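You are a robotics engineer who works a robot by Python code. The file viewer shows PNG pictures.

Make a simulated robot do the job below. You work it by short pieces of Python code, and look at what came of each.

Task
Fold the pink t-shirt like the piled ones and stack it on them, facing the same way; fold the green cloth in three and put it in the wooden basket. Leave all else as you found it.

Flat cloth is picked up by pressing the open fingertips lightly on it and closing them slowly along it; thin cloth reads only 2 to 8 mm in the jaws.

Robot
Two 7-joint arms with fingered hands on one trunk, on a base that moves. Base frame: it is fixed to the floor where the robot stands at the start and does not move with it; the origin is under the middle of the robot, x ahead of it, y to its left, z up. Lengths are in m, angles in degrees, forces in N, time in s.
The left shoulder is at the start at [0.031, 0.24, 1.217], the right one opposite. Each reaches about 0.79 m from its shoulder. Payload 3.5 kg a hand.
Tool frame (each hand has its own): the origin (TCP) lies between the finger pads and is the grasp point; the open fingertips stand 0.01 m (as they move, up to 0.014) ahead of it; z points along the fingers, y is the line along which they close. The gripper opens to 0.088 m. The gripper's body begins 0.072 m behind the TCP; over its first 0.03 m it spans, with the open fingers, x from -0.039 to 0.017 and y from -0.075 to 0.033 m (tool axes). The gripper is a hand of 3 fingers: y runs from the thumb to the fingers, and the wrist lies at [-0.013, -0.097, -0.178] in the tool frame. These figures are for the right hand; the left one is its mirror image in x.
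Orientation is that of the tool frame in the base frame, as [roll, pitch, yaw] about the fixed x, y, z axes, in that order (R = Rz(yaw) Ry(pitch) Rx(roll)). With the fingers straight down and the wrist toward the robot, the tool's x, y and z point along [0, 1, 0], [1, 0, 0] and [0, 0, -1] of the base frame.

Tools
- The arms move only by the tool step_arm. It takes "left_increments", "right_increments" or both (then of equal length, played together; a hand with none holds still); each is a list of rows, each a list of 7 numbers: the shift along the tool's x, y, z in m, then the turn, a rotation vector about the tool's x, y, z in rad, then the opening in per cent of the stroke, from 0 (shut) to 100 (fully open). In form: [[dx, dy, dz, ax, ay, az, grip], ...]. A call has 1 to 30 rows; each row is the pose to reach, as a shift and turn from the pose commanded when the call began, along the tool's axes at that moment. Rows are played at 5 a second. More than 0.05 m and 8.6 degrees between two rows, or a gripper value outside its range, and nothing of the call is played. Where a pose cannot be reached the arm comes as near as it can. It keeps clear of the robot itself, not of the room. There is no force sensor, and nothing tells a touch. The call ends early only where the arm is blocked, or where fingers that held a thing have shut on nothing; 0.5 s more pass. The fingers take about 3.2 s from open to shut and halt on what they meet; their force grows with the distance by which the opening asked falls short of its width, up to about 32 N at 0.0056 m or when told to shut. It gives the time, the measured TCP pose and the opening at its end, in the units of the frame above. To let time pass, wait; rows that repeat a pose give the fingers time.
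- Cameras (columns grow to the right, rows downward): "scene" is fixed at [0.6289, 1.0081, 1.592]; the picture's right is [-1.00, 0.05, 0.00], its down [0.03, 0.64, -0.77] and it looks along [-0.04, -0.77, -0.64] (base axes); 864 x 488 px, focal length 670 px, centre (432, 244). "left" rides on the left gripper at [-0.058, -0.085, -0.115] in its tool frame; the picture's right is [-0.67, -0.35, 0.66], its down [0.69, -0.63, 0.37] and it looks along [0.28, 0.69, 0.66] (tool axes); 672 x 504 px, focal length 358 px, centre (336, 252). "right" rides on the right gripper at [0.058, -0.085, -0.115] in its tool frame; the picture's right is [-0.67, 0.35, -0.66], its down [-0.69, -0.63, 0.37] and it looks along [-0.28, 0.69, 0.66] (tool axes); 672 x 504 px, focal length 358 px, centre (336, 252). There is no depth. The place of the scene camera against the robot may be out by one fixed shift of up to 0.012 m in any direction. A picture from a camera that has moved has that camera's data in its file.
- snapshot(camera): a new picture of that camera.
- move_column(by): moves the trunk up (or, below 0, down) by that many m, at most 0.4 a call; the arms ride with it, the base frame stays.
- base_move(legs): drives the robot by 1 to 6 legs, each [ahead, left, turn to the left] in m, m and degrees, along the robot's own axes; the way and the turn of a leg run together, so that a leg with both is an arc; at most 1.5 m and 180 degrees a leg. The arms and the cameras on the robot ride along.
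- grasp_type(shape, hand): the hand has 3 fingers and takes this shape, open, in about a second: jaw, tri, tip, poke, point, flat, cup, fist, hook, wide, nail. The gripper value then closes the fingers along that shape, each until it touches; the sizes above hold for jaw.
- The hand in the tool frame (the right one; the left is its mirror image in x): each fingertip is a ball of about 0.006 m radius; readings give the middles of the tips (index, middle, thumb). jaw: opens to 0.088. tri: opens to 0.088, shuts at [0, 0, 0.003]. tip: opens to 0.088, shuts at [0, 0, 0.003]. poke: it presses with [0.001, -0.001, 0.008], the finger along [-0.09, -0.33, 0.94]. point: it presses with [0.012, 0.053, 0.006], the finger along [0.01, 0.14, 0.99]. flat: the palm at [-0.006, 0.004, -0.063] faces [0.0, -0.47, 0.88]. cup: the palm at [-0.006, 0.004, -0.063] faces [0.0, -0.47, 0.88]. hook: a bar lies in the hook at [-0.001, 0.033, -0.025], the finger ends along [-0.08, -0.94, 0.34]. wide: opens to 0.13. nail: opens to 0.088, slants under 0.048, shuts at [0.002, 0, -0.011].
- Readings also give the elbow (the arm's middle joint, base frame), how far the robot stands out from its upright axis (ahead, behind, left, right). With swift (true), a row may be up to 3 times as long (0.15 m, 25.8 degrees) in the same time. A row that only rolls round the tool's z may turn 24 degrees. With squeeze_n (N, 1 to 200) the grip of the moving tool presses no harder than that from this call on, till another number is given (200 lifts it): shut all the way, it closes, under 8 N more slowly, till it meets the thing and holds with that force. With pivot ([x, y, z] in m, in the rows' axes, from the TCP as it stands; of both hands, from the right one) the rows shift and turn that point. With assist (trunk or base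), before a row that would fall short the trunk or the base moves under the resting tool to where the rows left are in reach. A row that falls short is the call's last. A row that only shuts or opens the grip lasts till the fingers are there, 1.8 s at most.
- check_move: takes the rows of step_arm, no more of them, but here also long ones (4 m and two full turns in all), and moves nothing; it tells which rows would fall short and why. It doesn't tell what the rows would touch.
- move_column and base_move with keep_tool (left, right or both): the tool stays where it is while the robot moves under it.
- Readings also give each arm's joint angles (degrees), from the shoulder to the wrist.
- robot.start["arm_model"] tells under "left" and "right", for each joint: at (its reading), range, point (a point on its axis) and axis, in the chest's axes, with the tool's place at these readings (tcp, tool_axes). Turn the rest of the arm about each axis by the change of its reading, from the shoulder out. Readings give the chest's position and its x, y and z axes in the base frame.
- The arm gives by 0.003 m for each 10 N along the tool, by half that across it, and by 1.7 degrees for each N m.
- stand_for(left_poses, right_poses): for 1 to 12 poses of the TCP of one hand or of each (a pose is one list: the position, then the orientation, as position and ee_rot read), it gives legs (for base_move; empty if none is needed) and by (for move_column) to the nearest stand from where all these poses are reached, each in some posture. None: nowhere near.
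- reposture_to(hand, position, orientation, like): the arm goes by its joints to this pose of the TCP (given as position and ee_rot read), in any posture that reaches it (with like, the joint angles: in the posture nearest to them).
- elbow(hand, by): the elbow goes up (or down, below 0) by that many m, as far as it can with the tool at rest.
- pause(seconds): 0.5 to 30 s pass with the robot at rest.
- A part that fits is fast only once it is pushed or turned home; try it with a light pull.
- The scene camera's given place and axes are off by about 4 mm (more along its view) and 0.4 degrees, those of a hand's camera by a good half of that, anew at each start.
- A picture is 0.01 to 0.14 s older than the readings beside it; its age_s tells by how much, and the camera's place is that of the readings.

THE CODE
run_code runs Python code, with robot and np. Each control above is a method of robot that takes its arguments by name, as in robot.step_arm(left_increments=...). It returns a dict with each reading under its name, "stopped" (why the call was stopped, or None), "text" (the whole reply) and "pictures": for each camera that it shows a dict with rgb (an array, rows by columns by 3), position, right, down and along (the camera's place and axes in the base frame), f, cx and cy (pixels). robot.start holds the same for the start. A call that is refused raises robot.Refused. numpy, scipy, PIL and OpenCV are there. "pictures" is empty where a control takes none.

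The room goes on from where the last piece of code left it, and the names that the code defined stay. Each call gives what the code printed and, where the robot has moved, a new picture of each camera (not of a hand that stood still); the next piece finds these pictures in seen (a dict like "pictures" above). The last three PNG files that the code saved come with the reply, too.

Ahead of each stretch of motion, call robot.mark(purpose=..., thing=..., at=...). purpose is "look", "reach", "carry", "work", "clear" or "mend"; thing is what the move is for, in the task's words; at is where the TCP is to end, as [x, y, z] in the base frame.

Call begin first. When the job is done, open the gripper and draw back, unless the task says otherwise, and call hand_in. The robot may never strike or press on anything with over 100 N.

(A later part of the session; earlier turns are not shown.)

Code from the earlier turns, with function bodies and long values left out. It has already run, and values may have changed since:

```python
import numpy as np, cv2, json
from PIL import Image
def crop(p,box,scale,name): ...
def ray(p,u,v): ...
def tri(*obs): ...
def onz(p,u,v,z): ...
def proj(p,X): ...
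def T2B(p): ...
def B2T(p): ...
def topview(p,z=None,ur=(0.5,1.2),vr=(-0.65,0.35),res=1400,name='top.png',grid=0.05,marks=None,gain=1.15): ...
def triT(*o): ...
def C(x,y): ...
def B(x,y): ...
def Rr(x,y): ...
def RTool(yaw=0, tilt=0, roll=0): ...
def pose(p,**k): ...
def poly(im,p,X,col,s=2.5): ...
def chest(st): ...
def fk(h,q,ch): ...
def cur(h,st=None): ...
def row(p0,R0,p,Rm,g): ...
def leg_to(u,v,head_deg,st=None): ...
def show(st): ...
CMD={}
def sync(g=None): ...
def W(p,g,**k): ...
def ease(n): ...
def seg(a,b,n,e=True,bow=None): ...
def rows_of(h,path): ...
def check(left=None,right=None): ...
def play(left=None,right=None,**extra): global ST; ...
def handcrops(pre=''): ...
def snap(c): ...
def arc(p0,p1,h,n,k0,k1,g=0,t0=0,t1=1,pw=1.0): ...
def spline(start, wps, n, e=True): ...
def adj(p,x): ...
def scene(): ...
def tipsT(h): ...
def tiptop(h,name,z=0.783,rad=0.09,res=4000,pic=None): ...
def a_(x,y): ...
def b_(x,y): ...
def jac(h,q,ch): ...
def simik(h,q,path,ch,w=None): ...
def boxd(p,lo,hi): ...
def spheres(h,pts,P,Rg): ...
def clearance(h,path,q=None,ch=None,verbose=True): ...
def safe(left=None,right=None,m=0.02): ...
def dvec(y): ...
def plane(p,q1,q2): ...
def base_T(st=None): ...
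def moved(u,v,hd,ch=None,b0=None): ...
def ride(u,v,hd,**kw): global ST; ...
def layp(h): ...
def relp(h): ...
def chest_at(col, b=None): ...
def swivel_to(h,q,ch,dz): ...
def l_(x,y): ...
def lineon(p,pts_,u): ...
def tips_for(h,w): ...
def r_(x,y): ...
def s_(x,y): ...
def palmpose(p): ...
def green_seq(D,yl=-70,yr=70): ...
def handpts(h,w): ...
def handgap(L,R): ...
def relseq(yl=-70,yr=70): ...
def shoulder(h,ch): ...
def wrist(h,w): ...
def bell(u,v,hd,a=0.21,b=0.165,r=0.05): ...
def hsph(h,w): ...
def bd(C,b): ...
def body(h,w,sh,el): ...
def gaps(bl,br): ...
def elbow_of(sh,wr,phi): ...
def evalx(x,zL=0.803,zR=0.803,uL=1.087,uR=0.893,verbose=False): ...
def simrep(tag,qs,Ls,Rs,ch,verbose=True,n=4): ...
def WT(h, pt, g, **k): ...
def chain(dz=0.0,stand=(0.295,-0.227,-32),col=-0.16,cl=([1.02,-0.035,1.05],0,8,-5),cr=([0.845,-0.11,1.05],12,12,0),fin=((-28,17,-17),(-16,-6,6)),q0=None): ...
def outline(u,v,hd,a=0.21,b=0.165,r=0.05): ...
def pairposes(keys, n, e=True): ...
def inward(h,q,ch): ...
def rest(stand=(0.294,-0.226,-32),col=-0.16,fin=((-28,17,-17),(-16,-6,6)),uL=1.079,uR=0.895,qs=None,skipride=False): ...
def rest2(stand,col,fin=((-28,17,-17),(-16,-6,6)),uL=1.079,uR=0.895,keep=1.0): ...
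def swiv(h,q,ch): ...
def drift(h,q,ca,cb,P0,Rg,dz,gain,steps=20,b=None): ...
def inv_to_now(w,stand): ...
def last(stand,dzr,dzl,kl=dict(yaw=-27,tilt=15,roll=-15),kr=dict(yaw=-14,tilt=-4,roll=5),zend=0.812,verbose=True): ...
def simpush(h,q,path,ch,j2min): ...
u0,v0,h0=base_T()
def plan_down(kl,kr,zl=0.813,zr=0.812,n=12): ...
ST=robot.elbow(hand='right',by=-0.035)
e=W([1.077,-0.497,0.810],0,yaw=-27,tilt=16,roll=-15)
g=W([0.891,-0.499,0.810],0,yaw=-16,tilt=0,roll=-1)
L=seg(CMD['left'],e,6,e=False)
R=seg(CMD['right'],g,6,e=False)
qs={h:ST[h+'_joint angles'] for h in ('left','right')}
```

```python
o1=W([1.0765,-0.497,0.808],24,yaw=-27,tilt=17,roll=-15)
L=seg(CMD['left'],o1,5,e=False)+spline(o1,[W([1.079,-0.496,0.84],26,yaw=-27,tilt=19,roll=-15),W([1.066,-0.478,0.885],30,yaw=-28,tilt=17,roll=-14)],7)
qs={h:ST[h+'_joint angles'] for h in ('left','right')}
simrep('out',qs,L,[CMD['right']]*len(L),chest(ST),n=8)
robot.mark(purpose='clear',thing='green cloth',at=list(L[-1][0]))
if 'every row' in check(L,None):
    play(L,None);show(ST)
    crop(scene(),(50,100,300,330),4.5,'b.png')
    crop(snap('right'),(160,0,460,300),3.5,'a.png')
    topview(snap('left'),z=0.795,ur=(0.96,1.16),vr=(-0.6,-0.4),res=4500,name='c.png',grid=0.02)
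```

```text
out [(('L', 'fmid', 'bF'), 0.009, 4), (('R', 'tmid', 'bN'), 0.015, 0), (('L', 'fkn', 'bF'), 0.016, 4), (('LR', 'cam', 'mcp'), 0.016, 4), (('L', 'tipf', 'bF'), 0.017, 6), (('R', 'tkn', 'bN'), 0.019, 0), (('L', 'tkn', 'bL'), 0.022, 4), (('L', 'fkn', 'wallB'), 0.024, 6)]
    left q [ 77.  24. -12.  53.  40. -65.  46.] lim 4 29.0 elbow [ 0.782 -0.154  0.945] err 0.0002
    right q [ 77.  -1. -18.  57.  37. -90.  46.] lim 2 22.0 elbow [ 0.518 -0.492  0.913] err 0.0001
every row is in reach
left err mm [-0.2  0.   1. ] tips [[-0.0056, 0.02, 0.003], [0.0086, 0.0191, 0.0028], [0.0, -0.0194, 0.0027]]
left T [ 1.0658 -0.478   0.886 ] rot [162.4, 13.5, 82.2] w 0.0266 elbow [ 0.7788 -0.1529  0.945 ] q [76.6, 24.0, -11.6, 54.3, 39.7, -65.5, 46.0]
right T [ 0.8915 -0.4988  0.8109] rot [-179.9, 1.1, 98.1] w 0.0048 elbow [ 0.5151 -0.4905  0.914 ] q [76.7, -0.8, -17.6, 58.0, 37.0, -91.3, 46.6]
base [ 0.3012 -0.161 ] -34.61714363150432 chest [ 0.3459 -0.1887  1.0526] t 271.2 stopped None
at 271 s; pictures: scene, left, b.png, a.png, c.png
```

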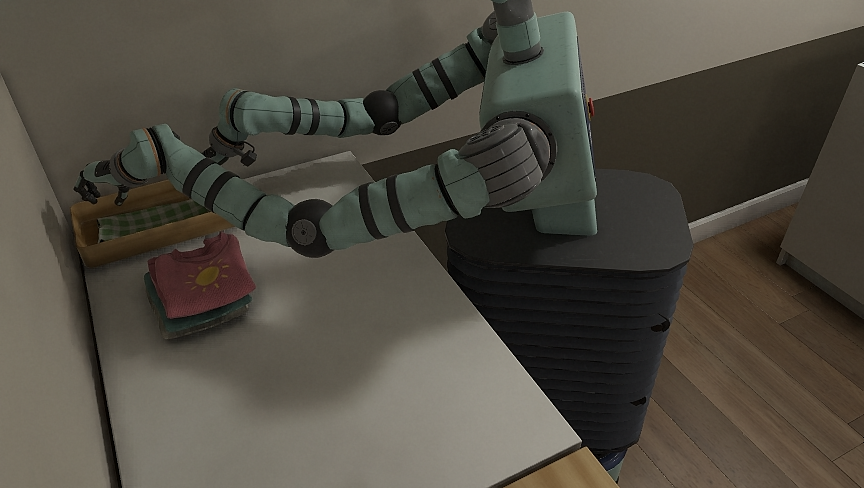

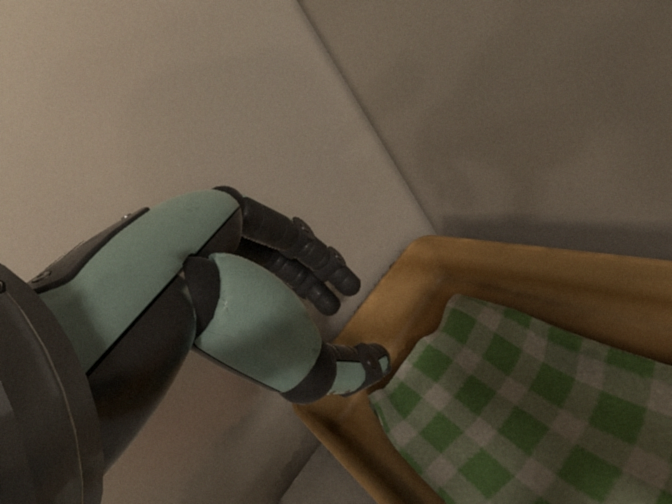

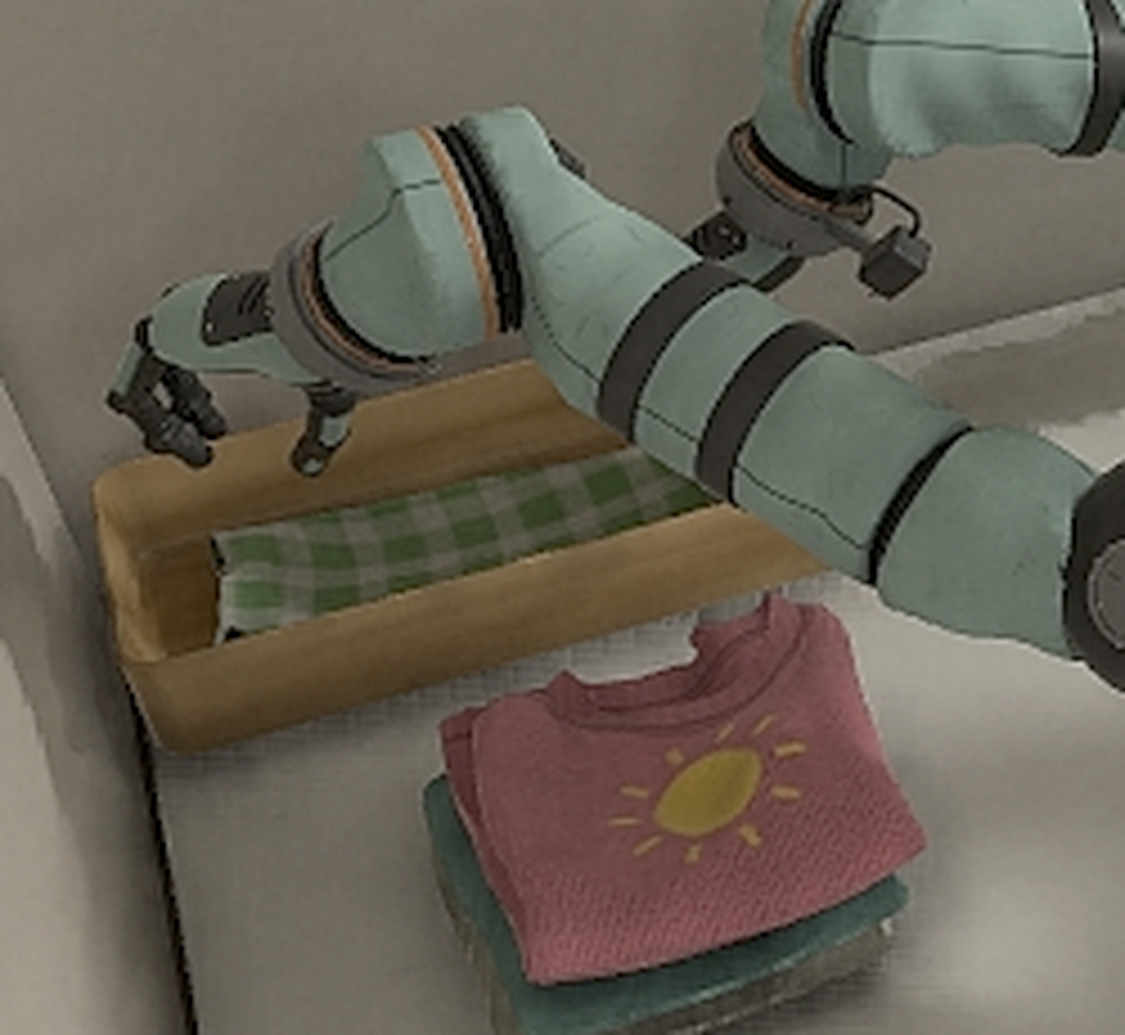

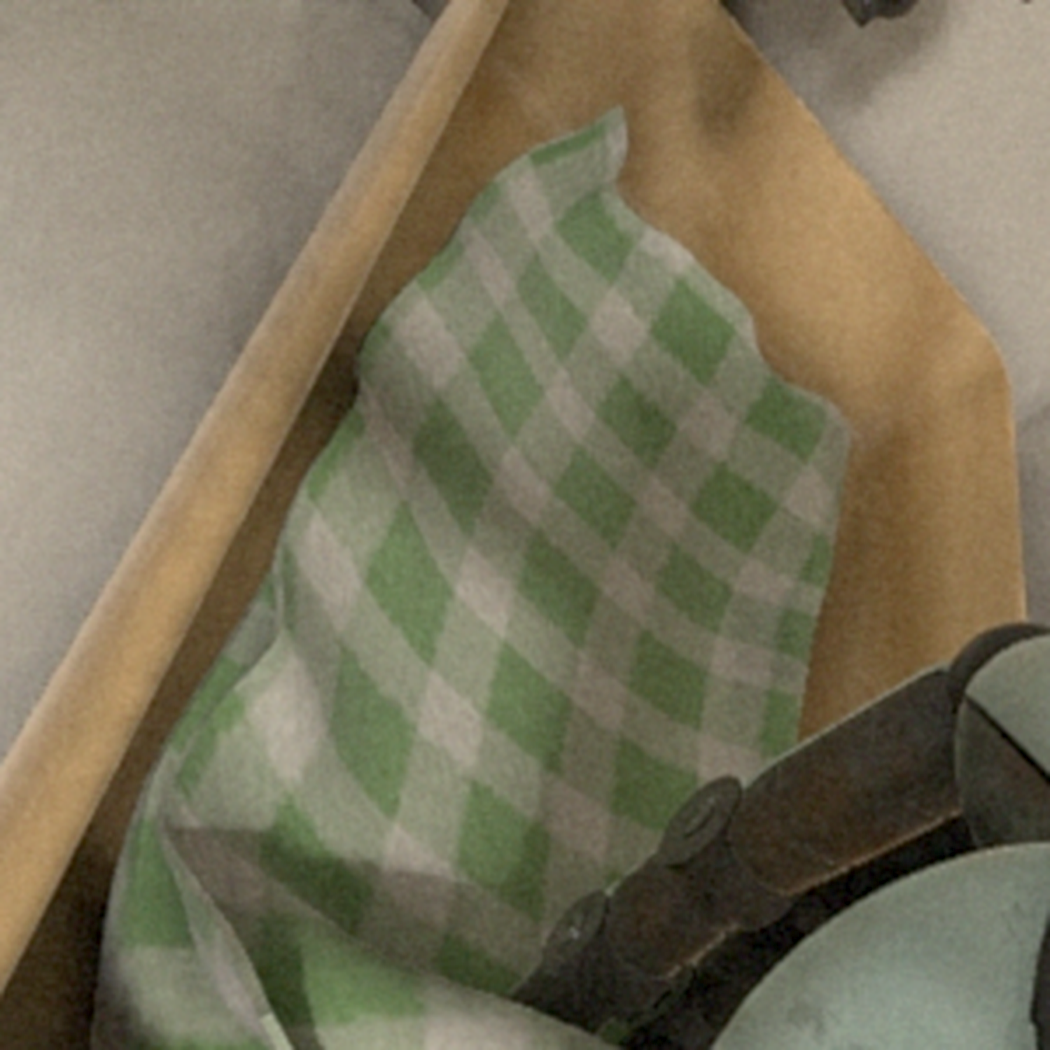

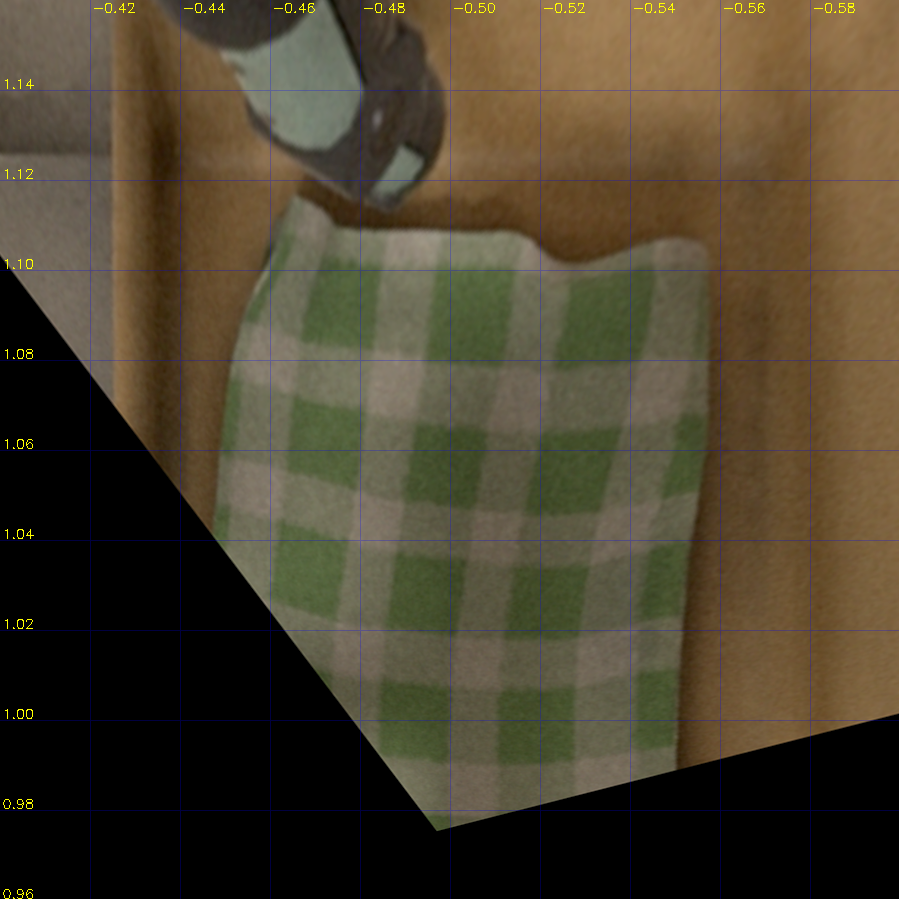

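```python
o2=W([0.892,-0.499,0.807],27,yaw=-16,tilt=-1,roll=-1)
R=seg(CMD['right'],o2,5,e=False)+spline(o2,[W([0.888,-0.498,0.838],30,yaw=-16,tilt=-3,roll=-1),W([0.886,-0.492,0.872],32,yaw=-17,tilt=0,roll=-2)],4,e=False)
L=spline(CMD['left'],[W([1.03,-0.42,0.935],45,yaw=-32,tilt=12,roll=-8),W([1.0,-0.385,0.955],55,yaw=-35,tilt=10,roll=-4)],9)
qs={h:ST[h+'_joint angles'] for h in ('left','right')}
simrep('out',qs,L,R,chest(ST),n=8)
print([(j,round(min(x[1][1] for x in simpush('right',ST['right_joint angles'],R,chest(ST),j)),3)) for j in (3,6,8)])
robot.mark(purpose='clear',thing='green cloth',at=list(R[-1][0]))
if 'every row' in check(L,R):
    play(L,R);show(ST)
    crop(scene(),(50,100,300,330),4.5,'b.png')
    prD=snap('right');crop(prD,(60,60,460,504),2.4,'a.png')
    topview(prD,z=0.795,ur=(0.82,1.16),vr=(-0.6,-0.4),res=3400,name='c.png',grid=0.02,gain=1.5)
```

```text
out [(('R', 'tmid', 'bN'), 0.009, 4), (('R', 'tipt', 'bN'), 0.014, 6), (('R', 'tkn', 'bN'), 0.016, 4), (('R', 'tbase', 'bN'), 0.037, 4), (('L', 'fkn', 'wallB'), 0.038, 0), (('L', 'fmid', 'wallB'), 0.04, 0), (('R', 'tipf', 'bN'), 0.042, 0), (('R', 'elbow', 'wallR'), 0.045, 0)]
    left q [  70.   30.   -5.   86.   60. -109.   57.] lim 2 48.0 elbow [ 0.793 -0.107  0.927] err 0.0
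    right q [  81.   -2.  -14.   62.   40. -103.   51.] lim 2 21.0 elbow [ 0.529 -0.487  0.933] err 0.0001
[(3, np.float64(-0.509)), (6, np.float64(-0.522)), (8, np.float64(-0.531))]
every row is in reach
left err mm [-0.5  0.2  0.7] tips [[-0.0051, 0.0302, 0.0023], [0.0098, 0.0304, 0.0035], [0.0001, -0.0302, 0.0022]]
right err mm [-0.1  0.3  0.9] tips [[0.0048, 0.0196, 0.0047], [-0.0093, 0.0198, 0.0037], [0.0006, -0.0202, 0.0014]]
left T [ 0.9995 -0.3848  0.9557] rot [170.0, 4.0, 78.6] w 0.0466 elbow [ 0.7911 -0.1036  0.93  ] q [70.2, 31.1, -5.5, 86.5, 60.8, -109.6, 57.7]
right T [ 0.8859 -0.4917  0.8729] rot [179.8, 2.2, 97.3] w 0.0278 elbow [ 0.5244 -0.499   0.94  ] q [81.7, 1.4, -19.4, 63.0, 45.0, -102.9, 54.6]
base [ 0.3012 -0.161 ] -34.61714363150432 chest [ 0.3459 -0.1885  1.0529] t 273.6 stopped None
at 274 s; pictures: scene, right, left, b.png, a.png, c.png
```

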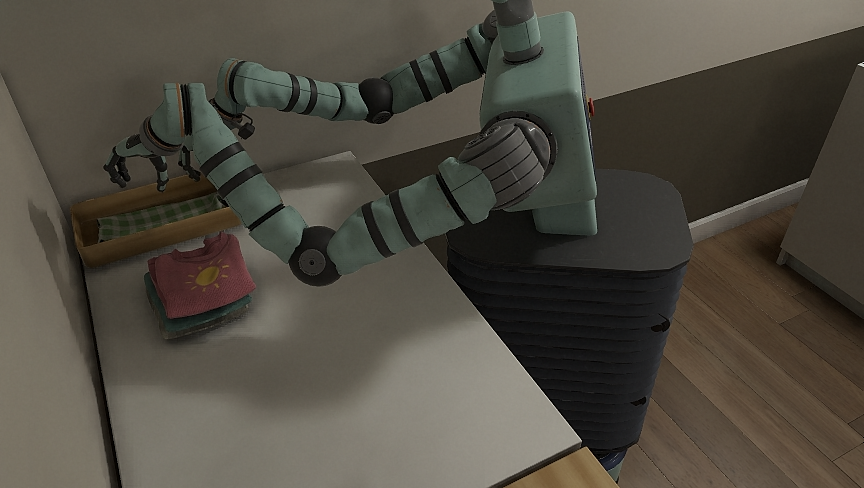

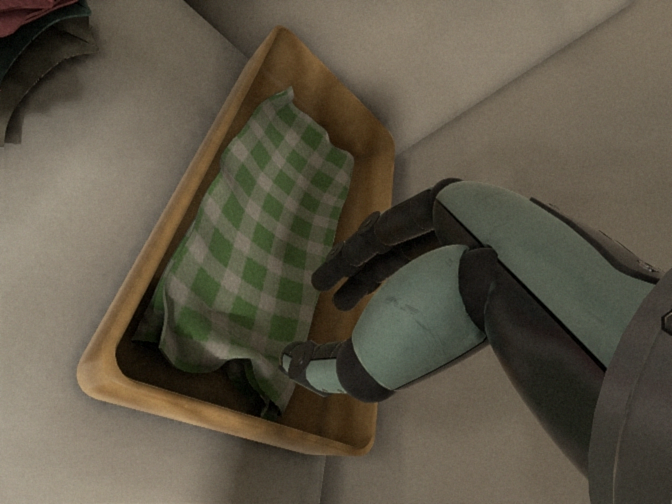

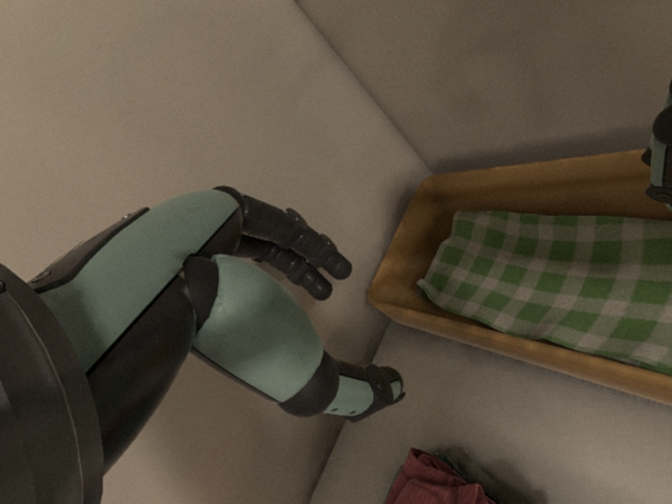

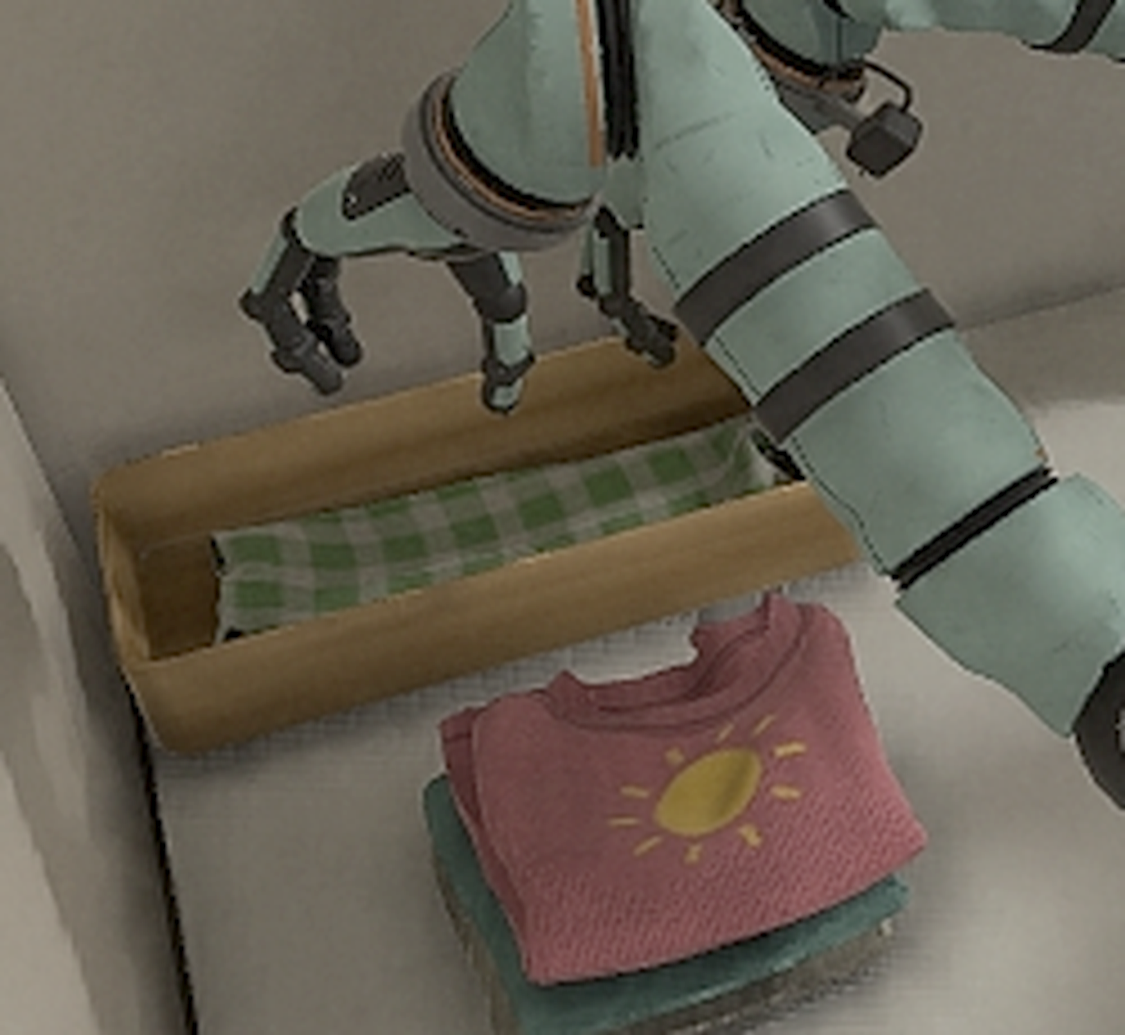

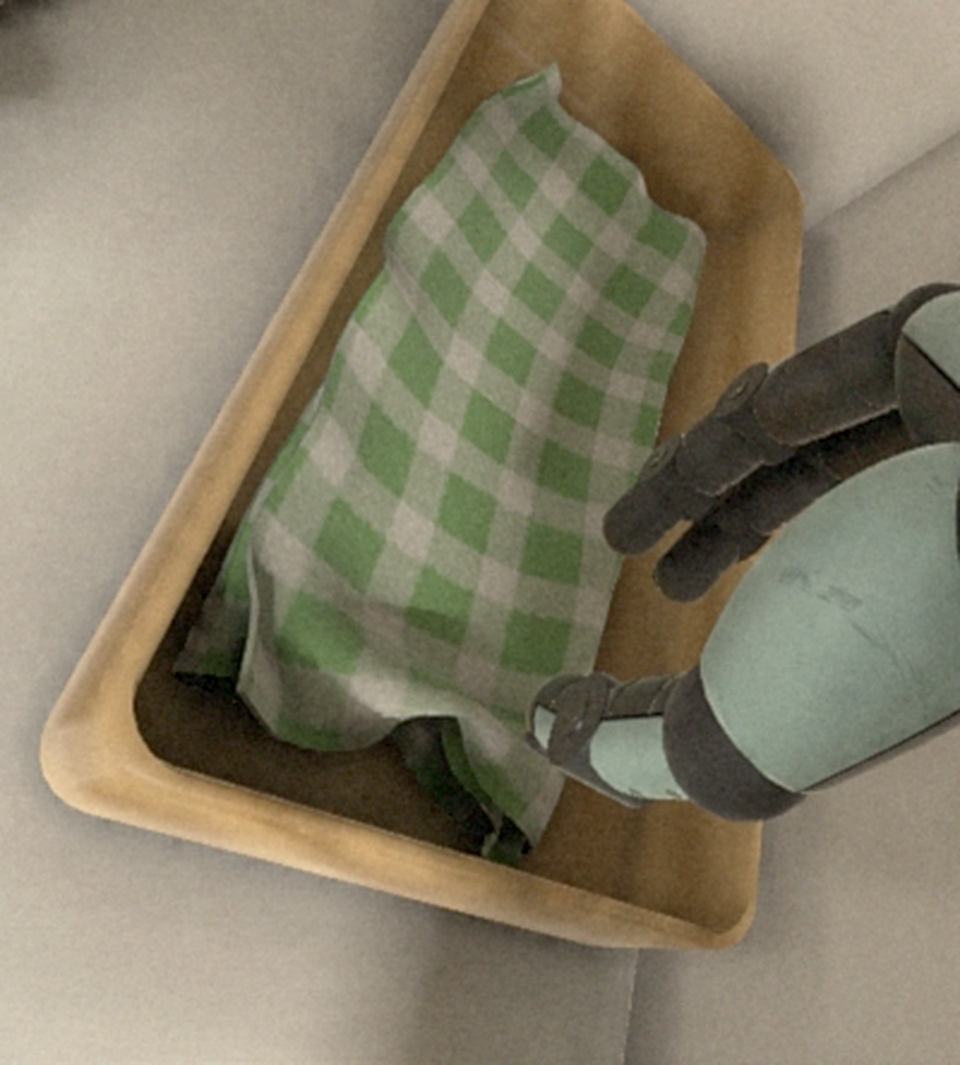

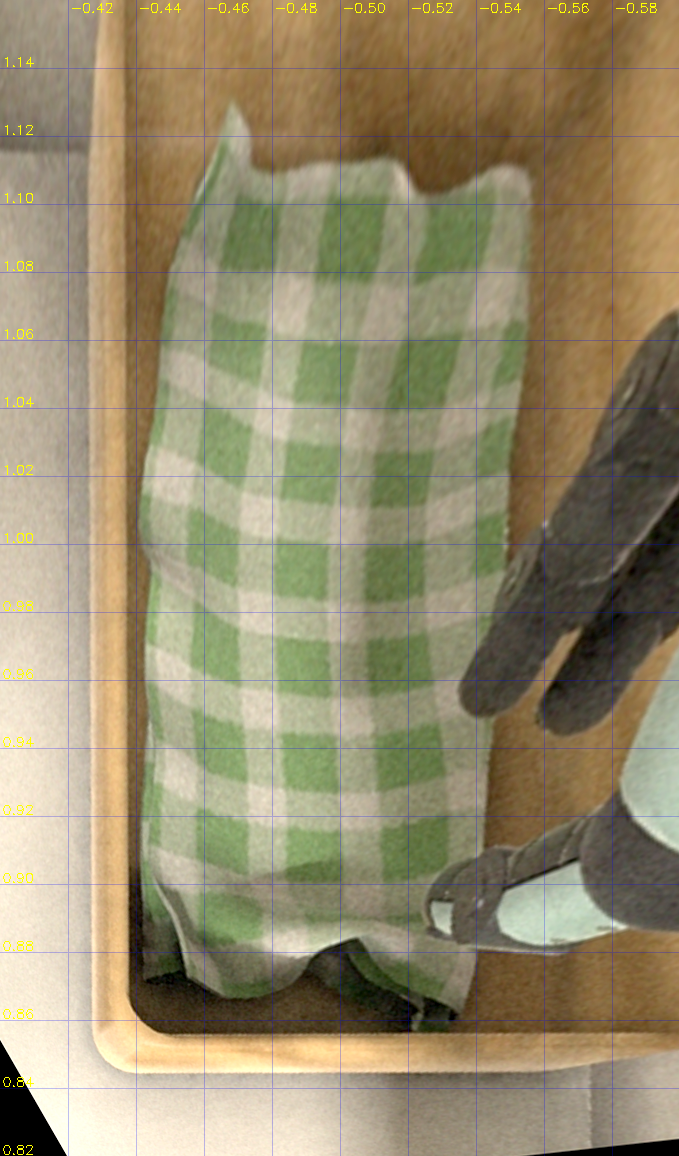

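```python
p=scene();box=(185,175,245,220);s=18
im=np.array(p['rgb']).astype(float);im=np.clip((im/255)**0.65*290,0,255).astype(np.uint8)
im=cv2.resize(im[box[1]:box[3],box[0]:box[2]],None,fx=s,fy=s,interpolation=cv2.INTER_CUBIC)
pts={'notchL':(228,360),'notchR':(252,358),'mid':(195,372),'cornerR':(282,410)}
for k,(a,b) in pts.items():
    for z in (0.795,0.805,0.815,0.825):
        X=onz(prD,a,b,z);q=(proj(p,X)-np.array(box[:2]))*s
        cv2.circle(im,(int(q[0]),int(q[1])),4,(255,255,0),-1);cv2.putText(im,k[-2:]+'%d'%round((z-0.79)*1000),(int(q[0])+6,int(q[1])),0,0.5,(255,255,0),1)
Image.fromarray(im).save('a.png')
im=np.array(prD['rgb']).astype(float);im=np.clip((im/255)**0.55*300,0,255).astype(np.uint8)
Image.fromarray(im[260:440,110:330]).resize((1100,900),Image.LANCZOS).save('b.png')
topview(p,z=0.83,ur=(0.82,1.16),vr=(-0.6,-0.1),res=2400,name='c.png',grid=0.02)
```

```text
at 274 s; pictures: a.png, b.png, c.png
```

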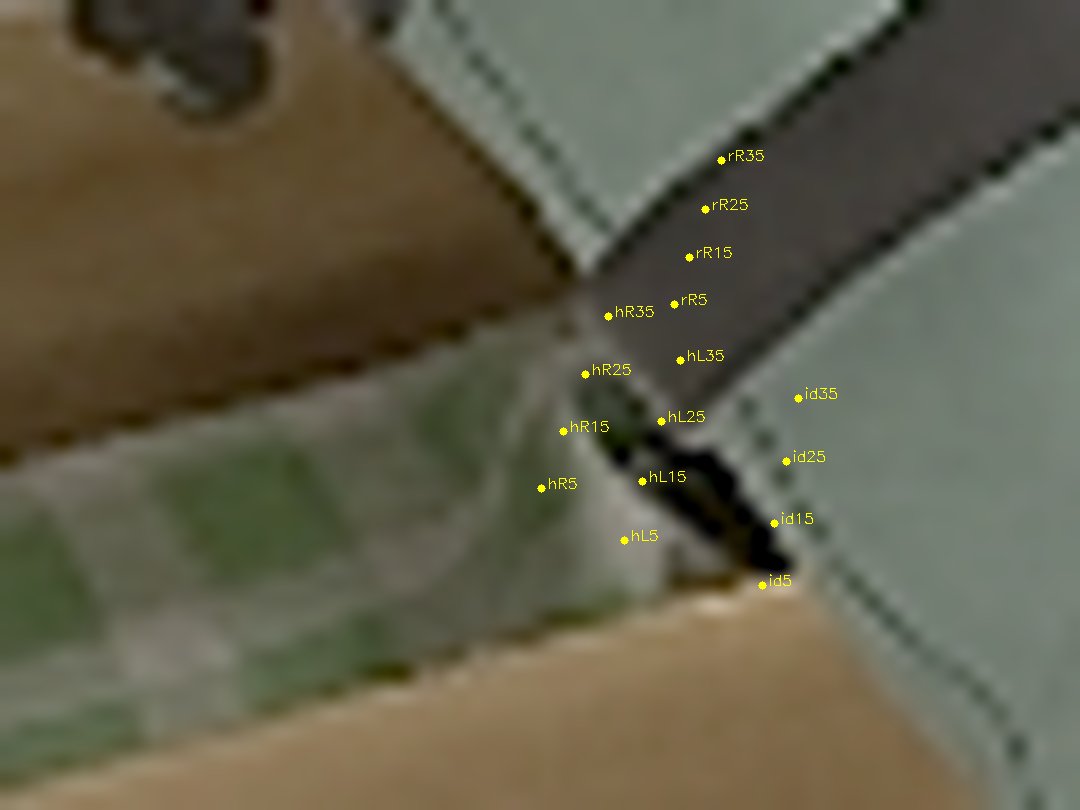

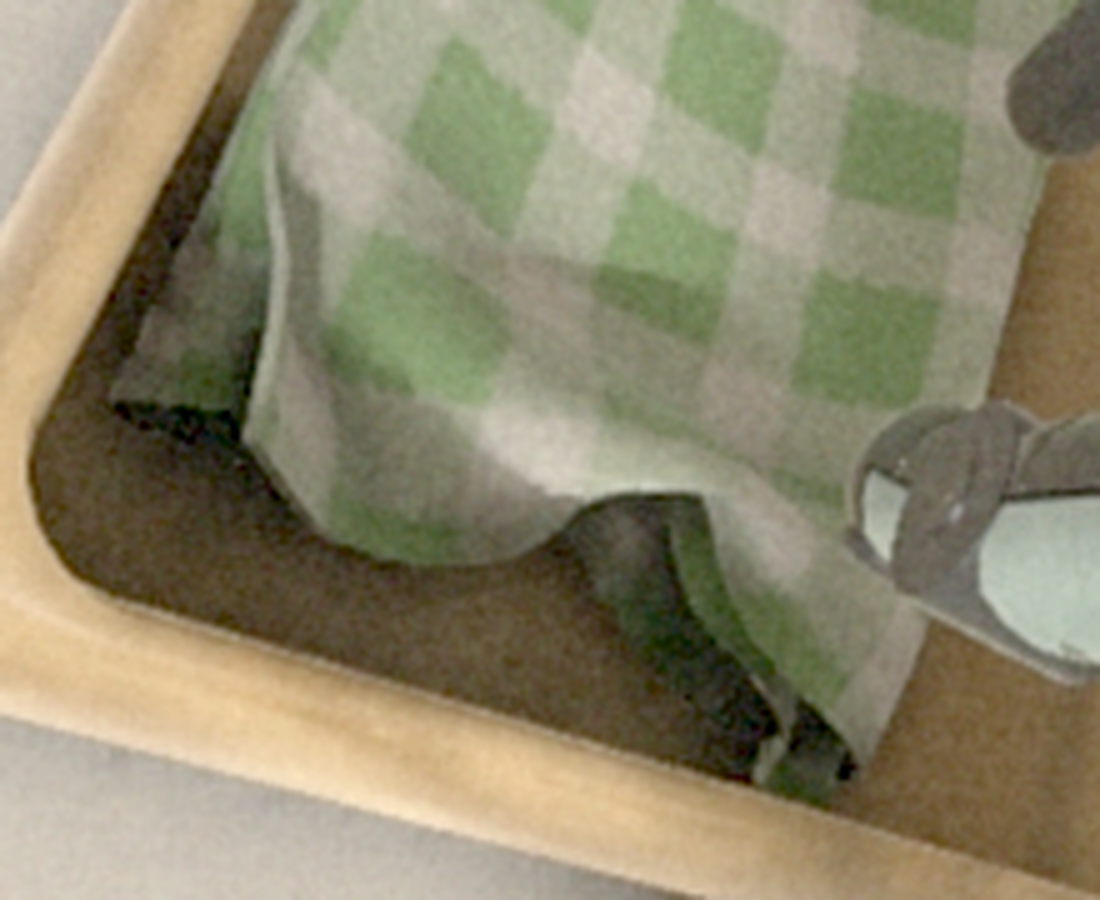

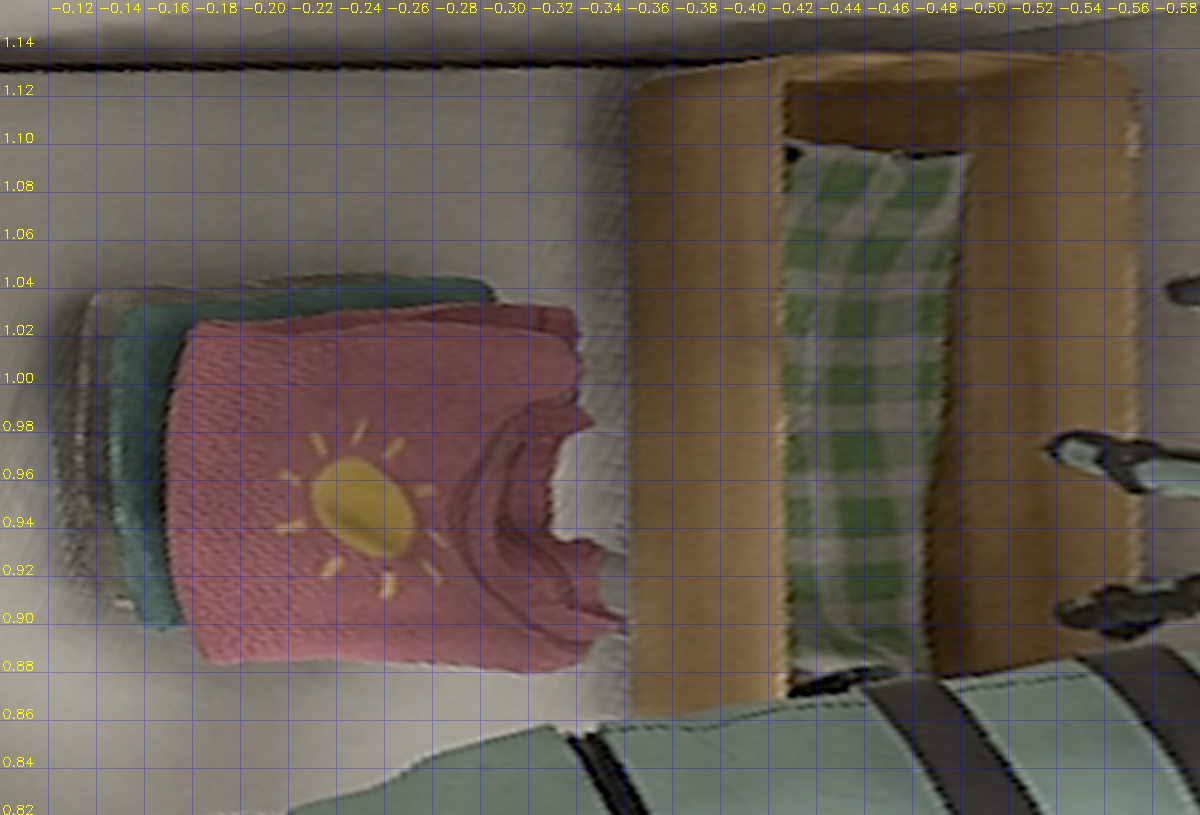

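```python
st=(0.08,-0.06,-34.6)
ch2,f,Rz=moved(*st)
qs={h:ST[h+'_joint angles'] for h in ('left','right')}
b0=np.array(base_T())
for t in (0.1,0.25,0.5,0.75,1):
    c_,f_,R_=moved(*(b0+(np.array(st)-b0)*t))
    simrep(str(t),qs,[(f_(CMD['left'][0]),R_@CMD['left'][1],55)],[(f_(CMD['right'][0]),R_@CMD['right'][1],32)],c_,n=2) if t in (0.25,1) else None
robot.mark(purpose='clear',thing='green cloth',at=list(f(CMD['right'][0])))
ride(*st);sync()
up=np.array([0,0,0.06])
L=seg(CMD['left'],(CMD['left'][0]+up*0.3,CMD['left'][1],100),11,e=False)
R=seg(CMD['right'],(CMD['right'][0]+up,CMD['right'][1],100),11,e=False)
if safe(L,R):
    play(L,R);show(ST)
p=scene();crop(p,(50,130,330,360),4.5,'a.png')
topview(p,z=0.781,ur=(0.5,1.2),vr=(-0.65,0.3),name='top.png')
```

```text
0.25 [(('R', 'tipf', 'bN'), 0.027, 0), (('R', 'tipt', 'bN'), 0.039, 0)]
    left q [  70.   31.   -6.   86.   60. -109.   57.] lim 2 54.0 elbow [ 0.739 -0.079  0.928] err 0.0001
    right q [  82.    1.  -19.   62.   45. -102.   54.] lim 2 24.0 elbow [ 0.473 -0.475  0.939] err 0.0001
1 [(('LR', 'cam', 'cam'), 0.05, 0), (('L', 'elbow', 'table'), 0.088, 0)]
    left q [  70.   31.   -6.   86.   60. -109.   57.] lim 2 54.0 elbow [ 0.573 -0.004  0.928] err 0.0001
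    right q [  82.    1.  -19.   62.   45. -102.   54.] lim 2 24.0 elbow [ 0.307 -0.399  0.939] err 0.0001
left T [ 0.7778 -0.281   0.9555] rot [170.0, 4.0, 78.7] w 0.0466 elbow [ 0.5689 -0.0004  0.93  ] q [70.2, 31.1, -5.5, 86.4, 60.8, -109.5, 57.6]
right T [ 0.6645 -0.3876  0.8723] rot [179.9, 2.1, 97.5] w 0.0278 elbow [ 0.3032 -0.3962  0.94  ] q [81.7, 1.3, -19.4, 62.8, 45.0, -102.7, 54.6]
base [ 0.0814 -0.053 ] -34.41714363150432 chest [ 0.1236 -0.0857  1.0529] t 276.0 stopped None
left cmd diff [-3.3 -6.5  0.5]
right cmd diff [-2.9 -5.7  0.3]
left clear: [(('elbow', 'table'), np.float64(0.09), 0), (('upper', 'table'), np.float64(0.145), 0), (('forearm', 'table'), np.float64(0.153), 0)] end q [  72.   31.   -5.   85.   62. -112.   58.] elbow [ 0.5751 -0.0063  0.9395] ikerr 0.0
right clear: [(('elbow', 'wallR'), np.float64(0.139), 0), (('forearm', 'wallR'), np.float64(0.153), 0), (('flange', 'wallR'), np.float64(0.167), 0)] end q [  88.    1.  -15.   61.   49. -110.   56.] elbow [ 0.3193 -0.3946  0.9722] ikerr 0.0001
every row is in reach
left err mm [-0.5 -0.2  0.4] tips [[-0.005, 0.0489, 0.0025], [0.0084, 0.05, 0.0036], [-0.0003, -0.0506, 0.001]]
right err mm [ 0.1 -0.2  0.4] tips [[0.0061, 0.0484, 0.0031], [-0.0097, 0.0505, 0.0045], [0.0002, -0.0495, 0.0003]]
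left T [ 0.7773 -0.2812  0.9739] rot [169.9, 4.0, 78.7] w 0.0825 elbow [ 0.5722 -0.0052  0.941 ] q [72.5, 31.3, -5.0, 85.8, 62.5, -112.2, 58.7]
right T [ 0.6646 -0.3878  0.9327] rot [179.8, 2.1, 97.5] w 0.0821 elbow [ 0.3131 -0.4106  0.983 ] q [89.6, 5.4, -22.4, 62.1, 55.8, -108.8, 60.2]
base [ 0.0815 -0.053 ] -34.41714363150432 chest [ 0.1237 -0.0858  1.0527] t 278.6 stopped None
at 279 s; pictures: scene, right, left, a.png, top.png
```

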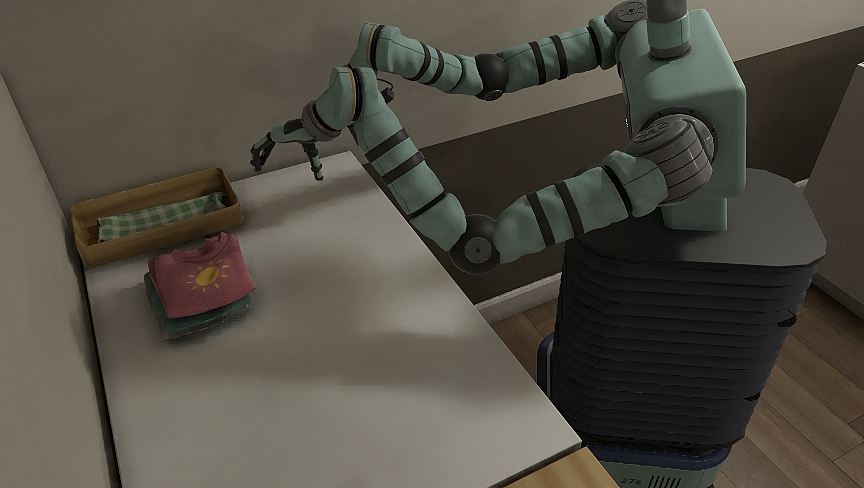

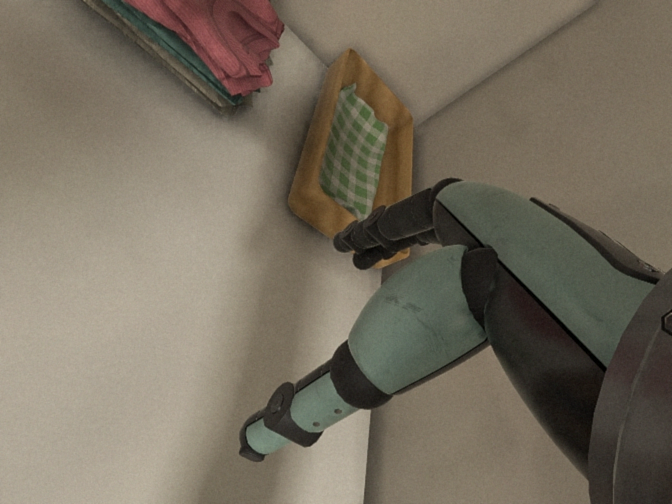

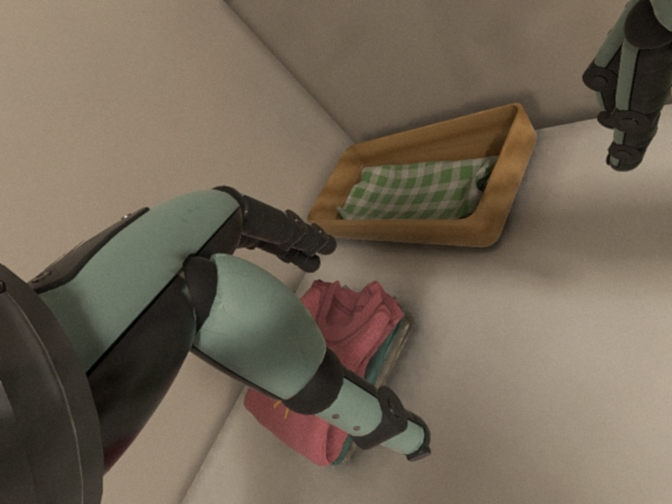

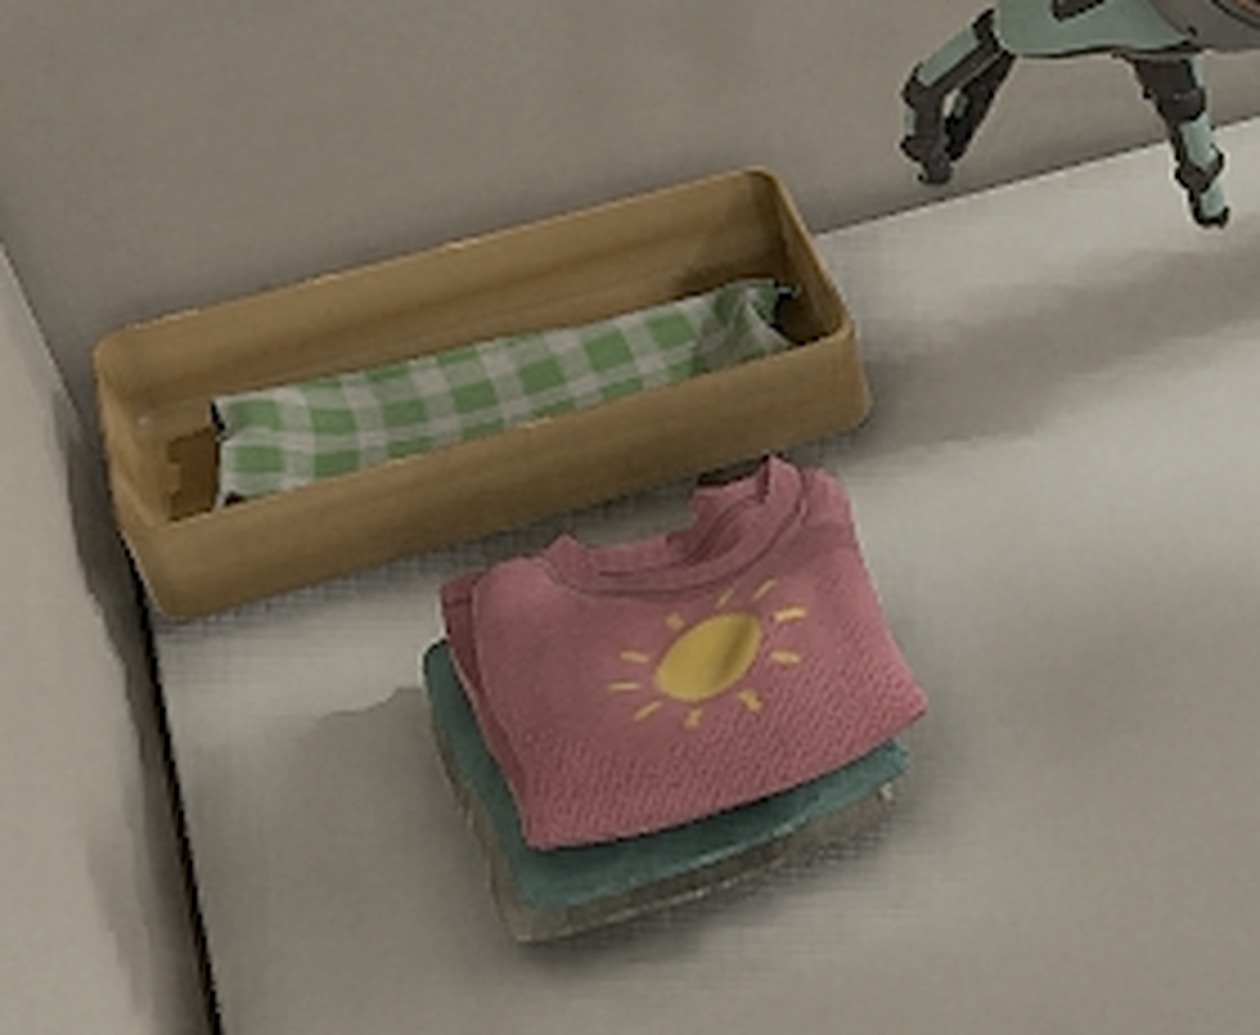

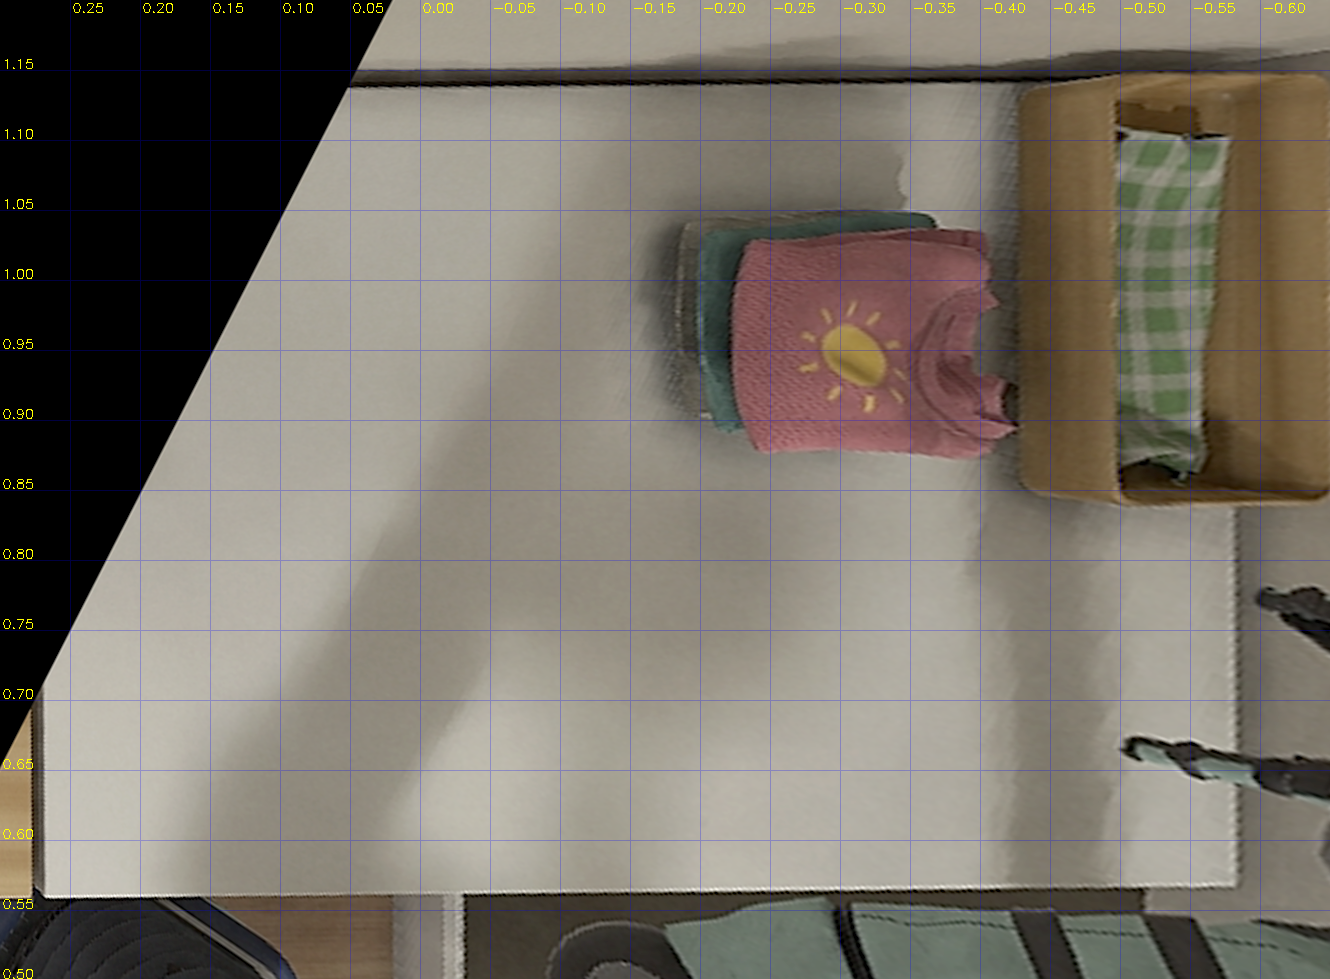

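Request:
hand_in()

```text
Handed in.
```

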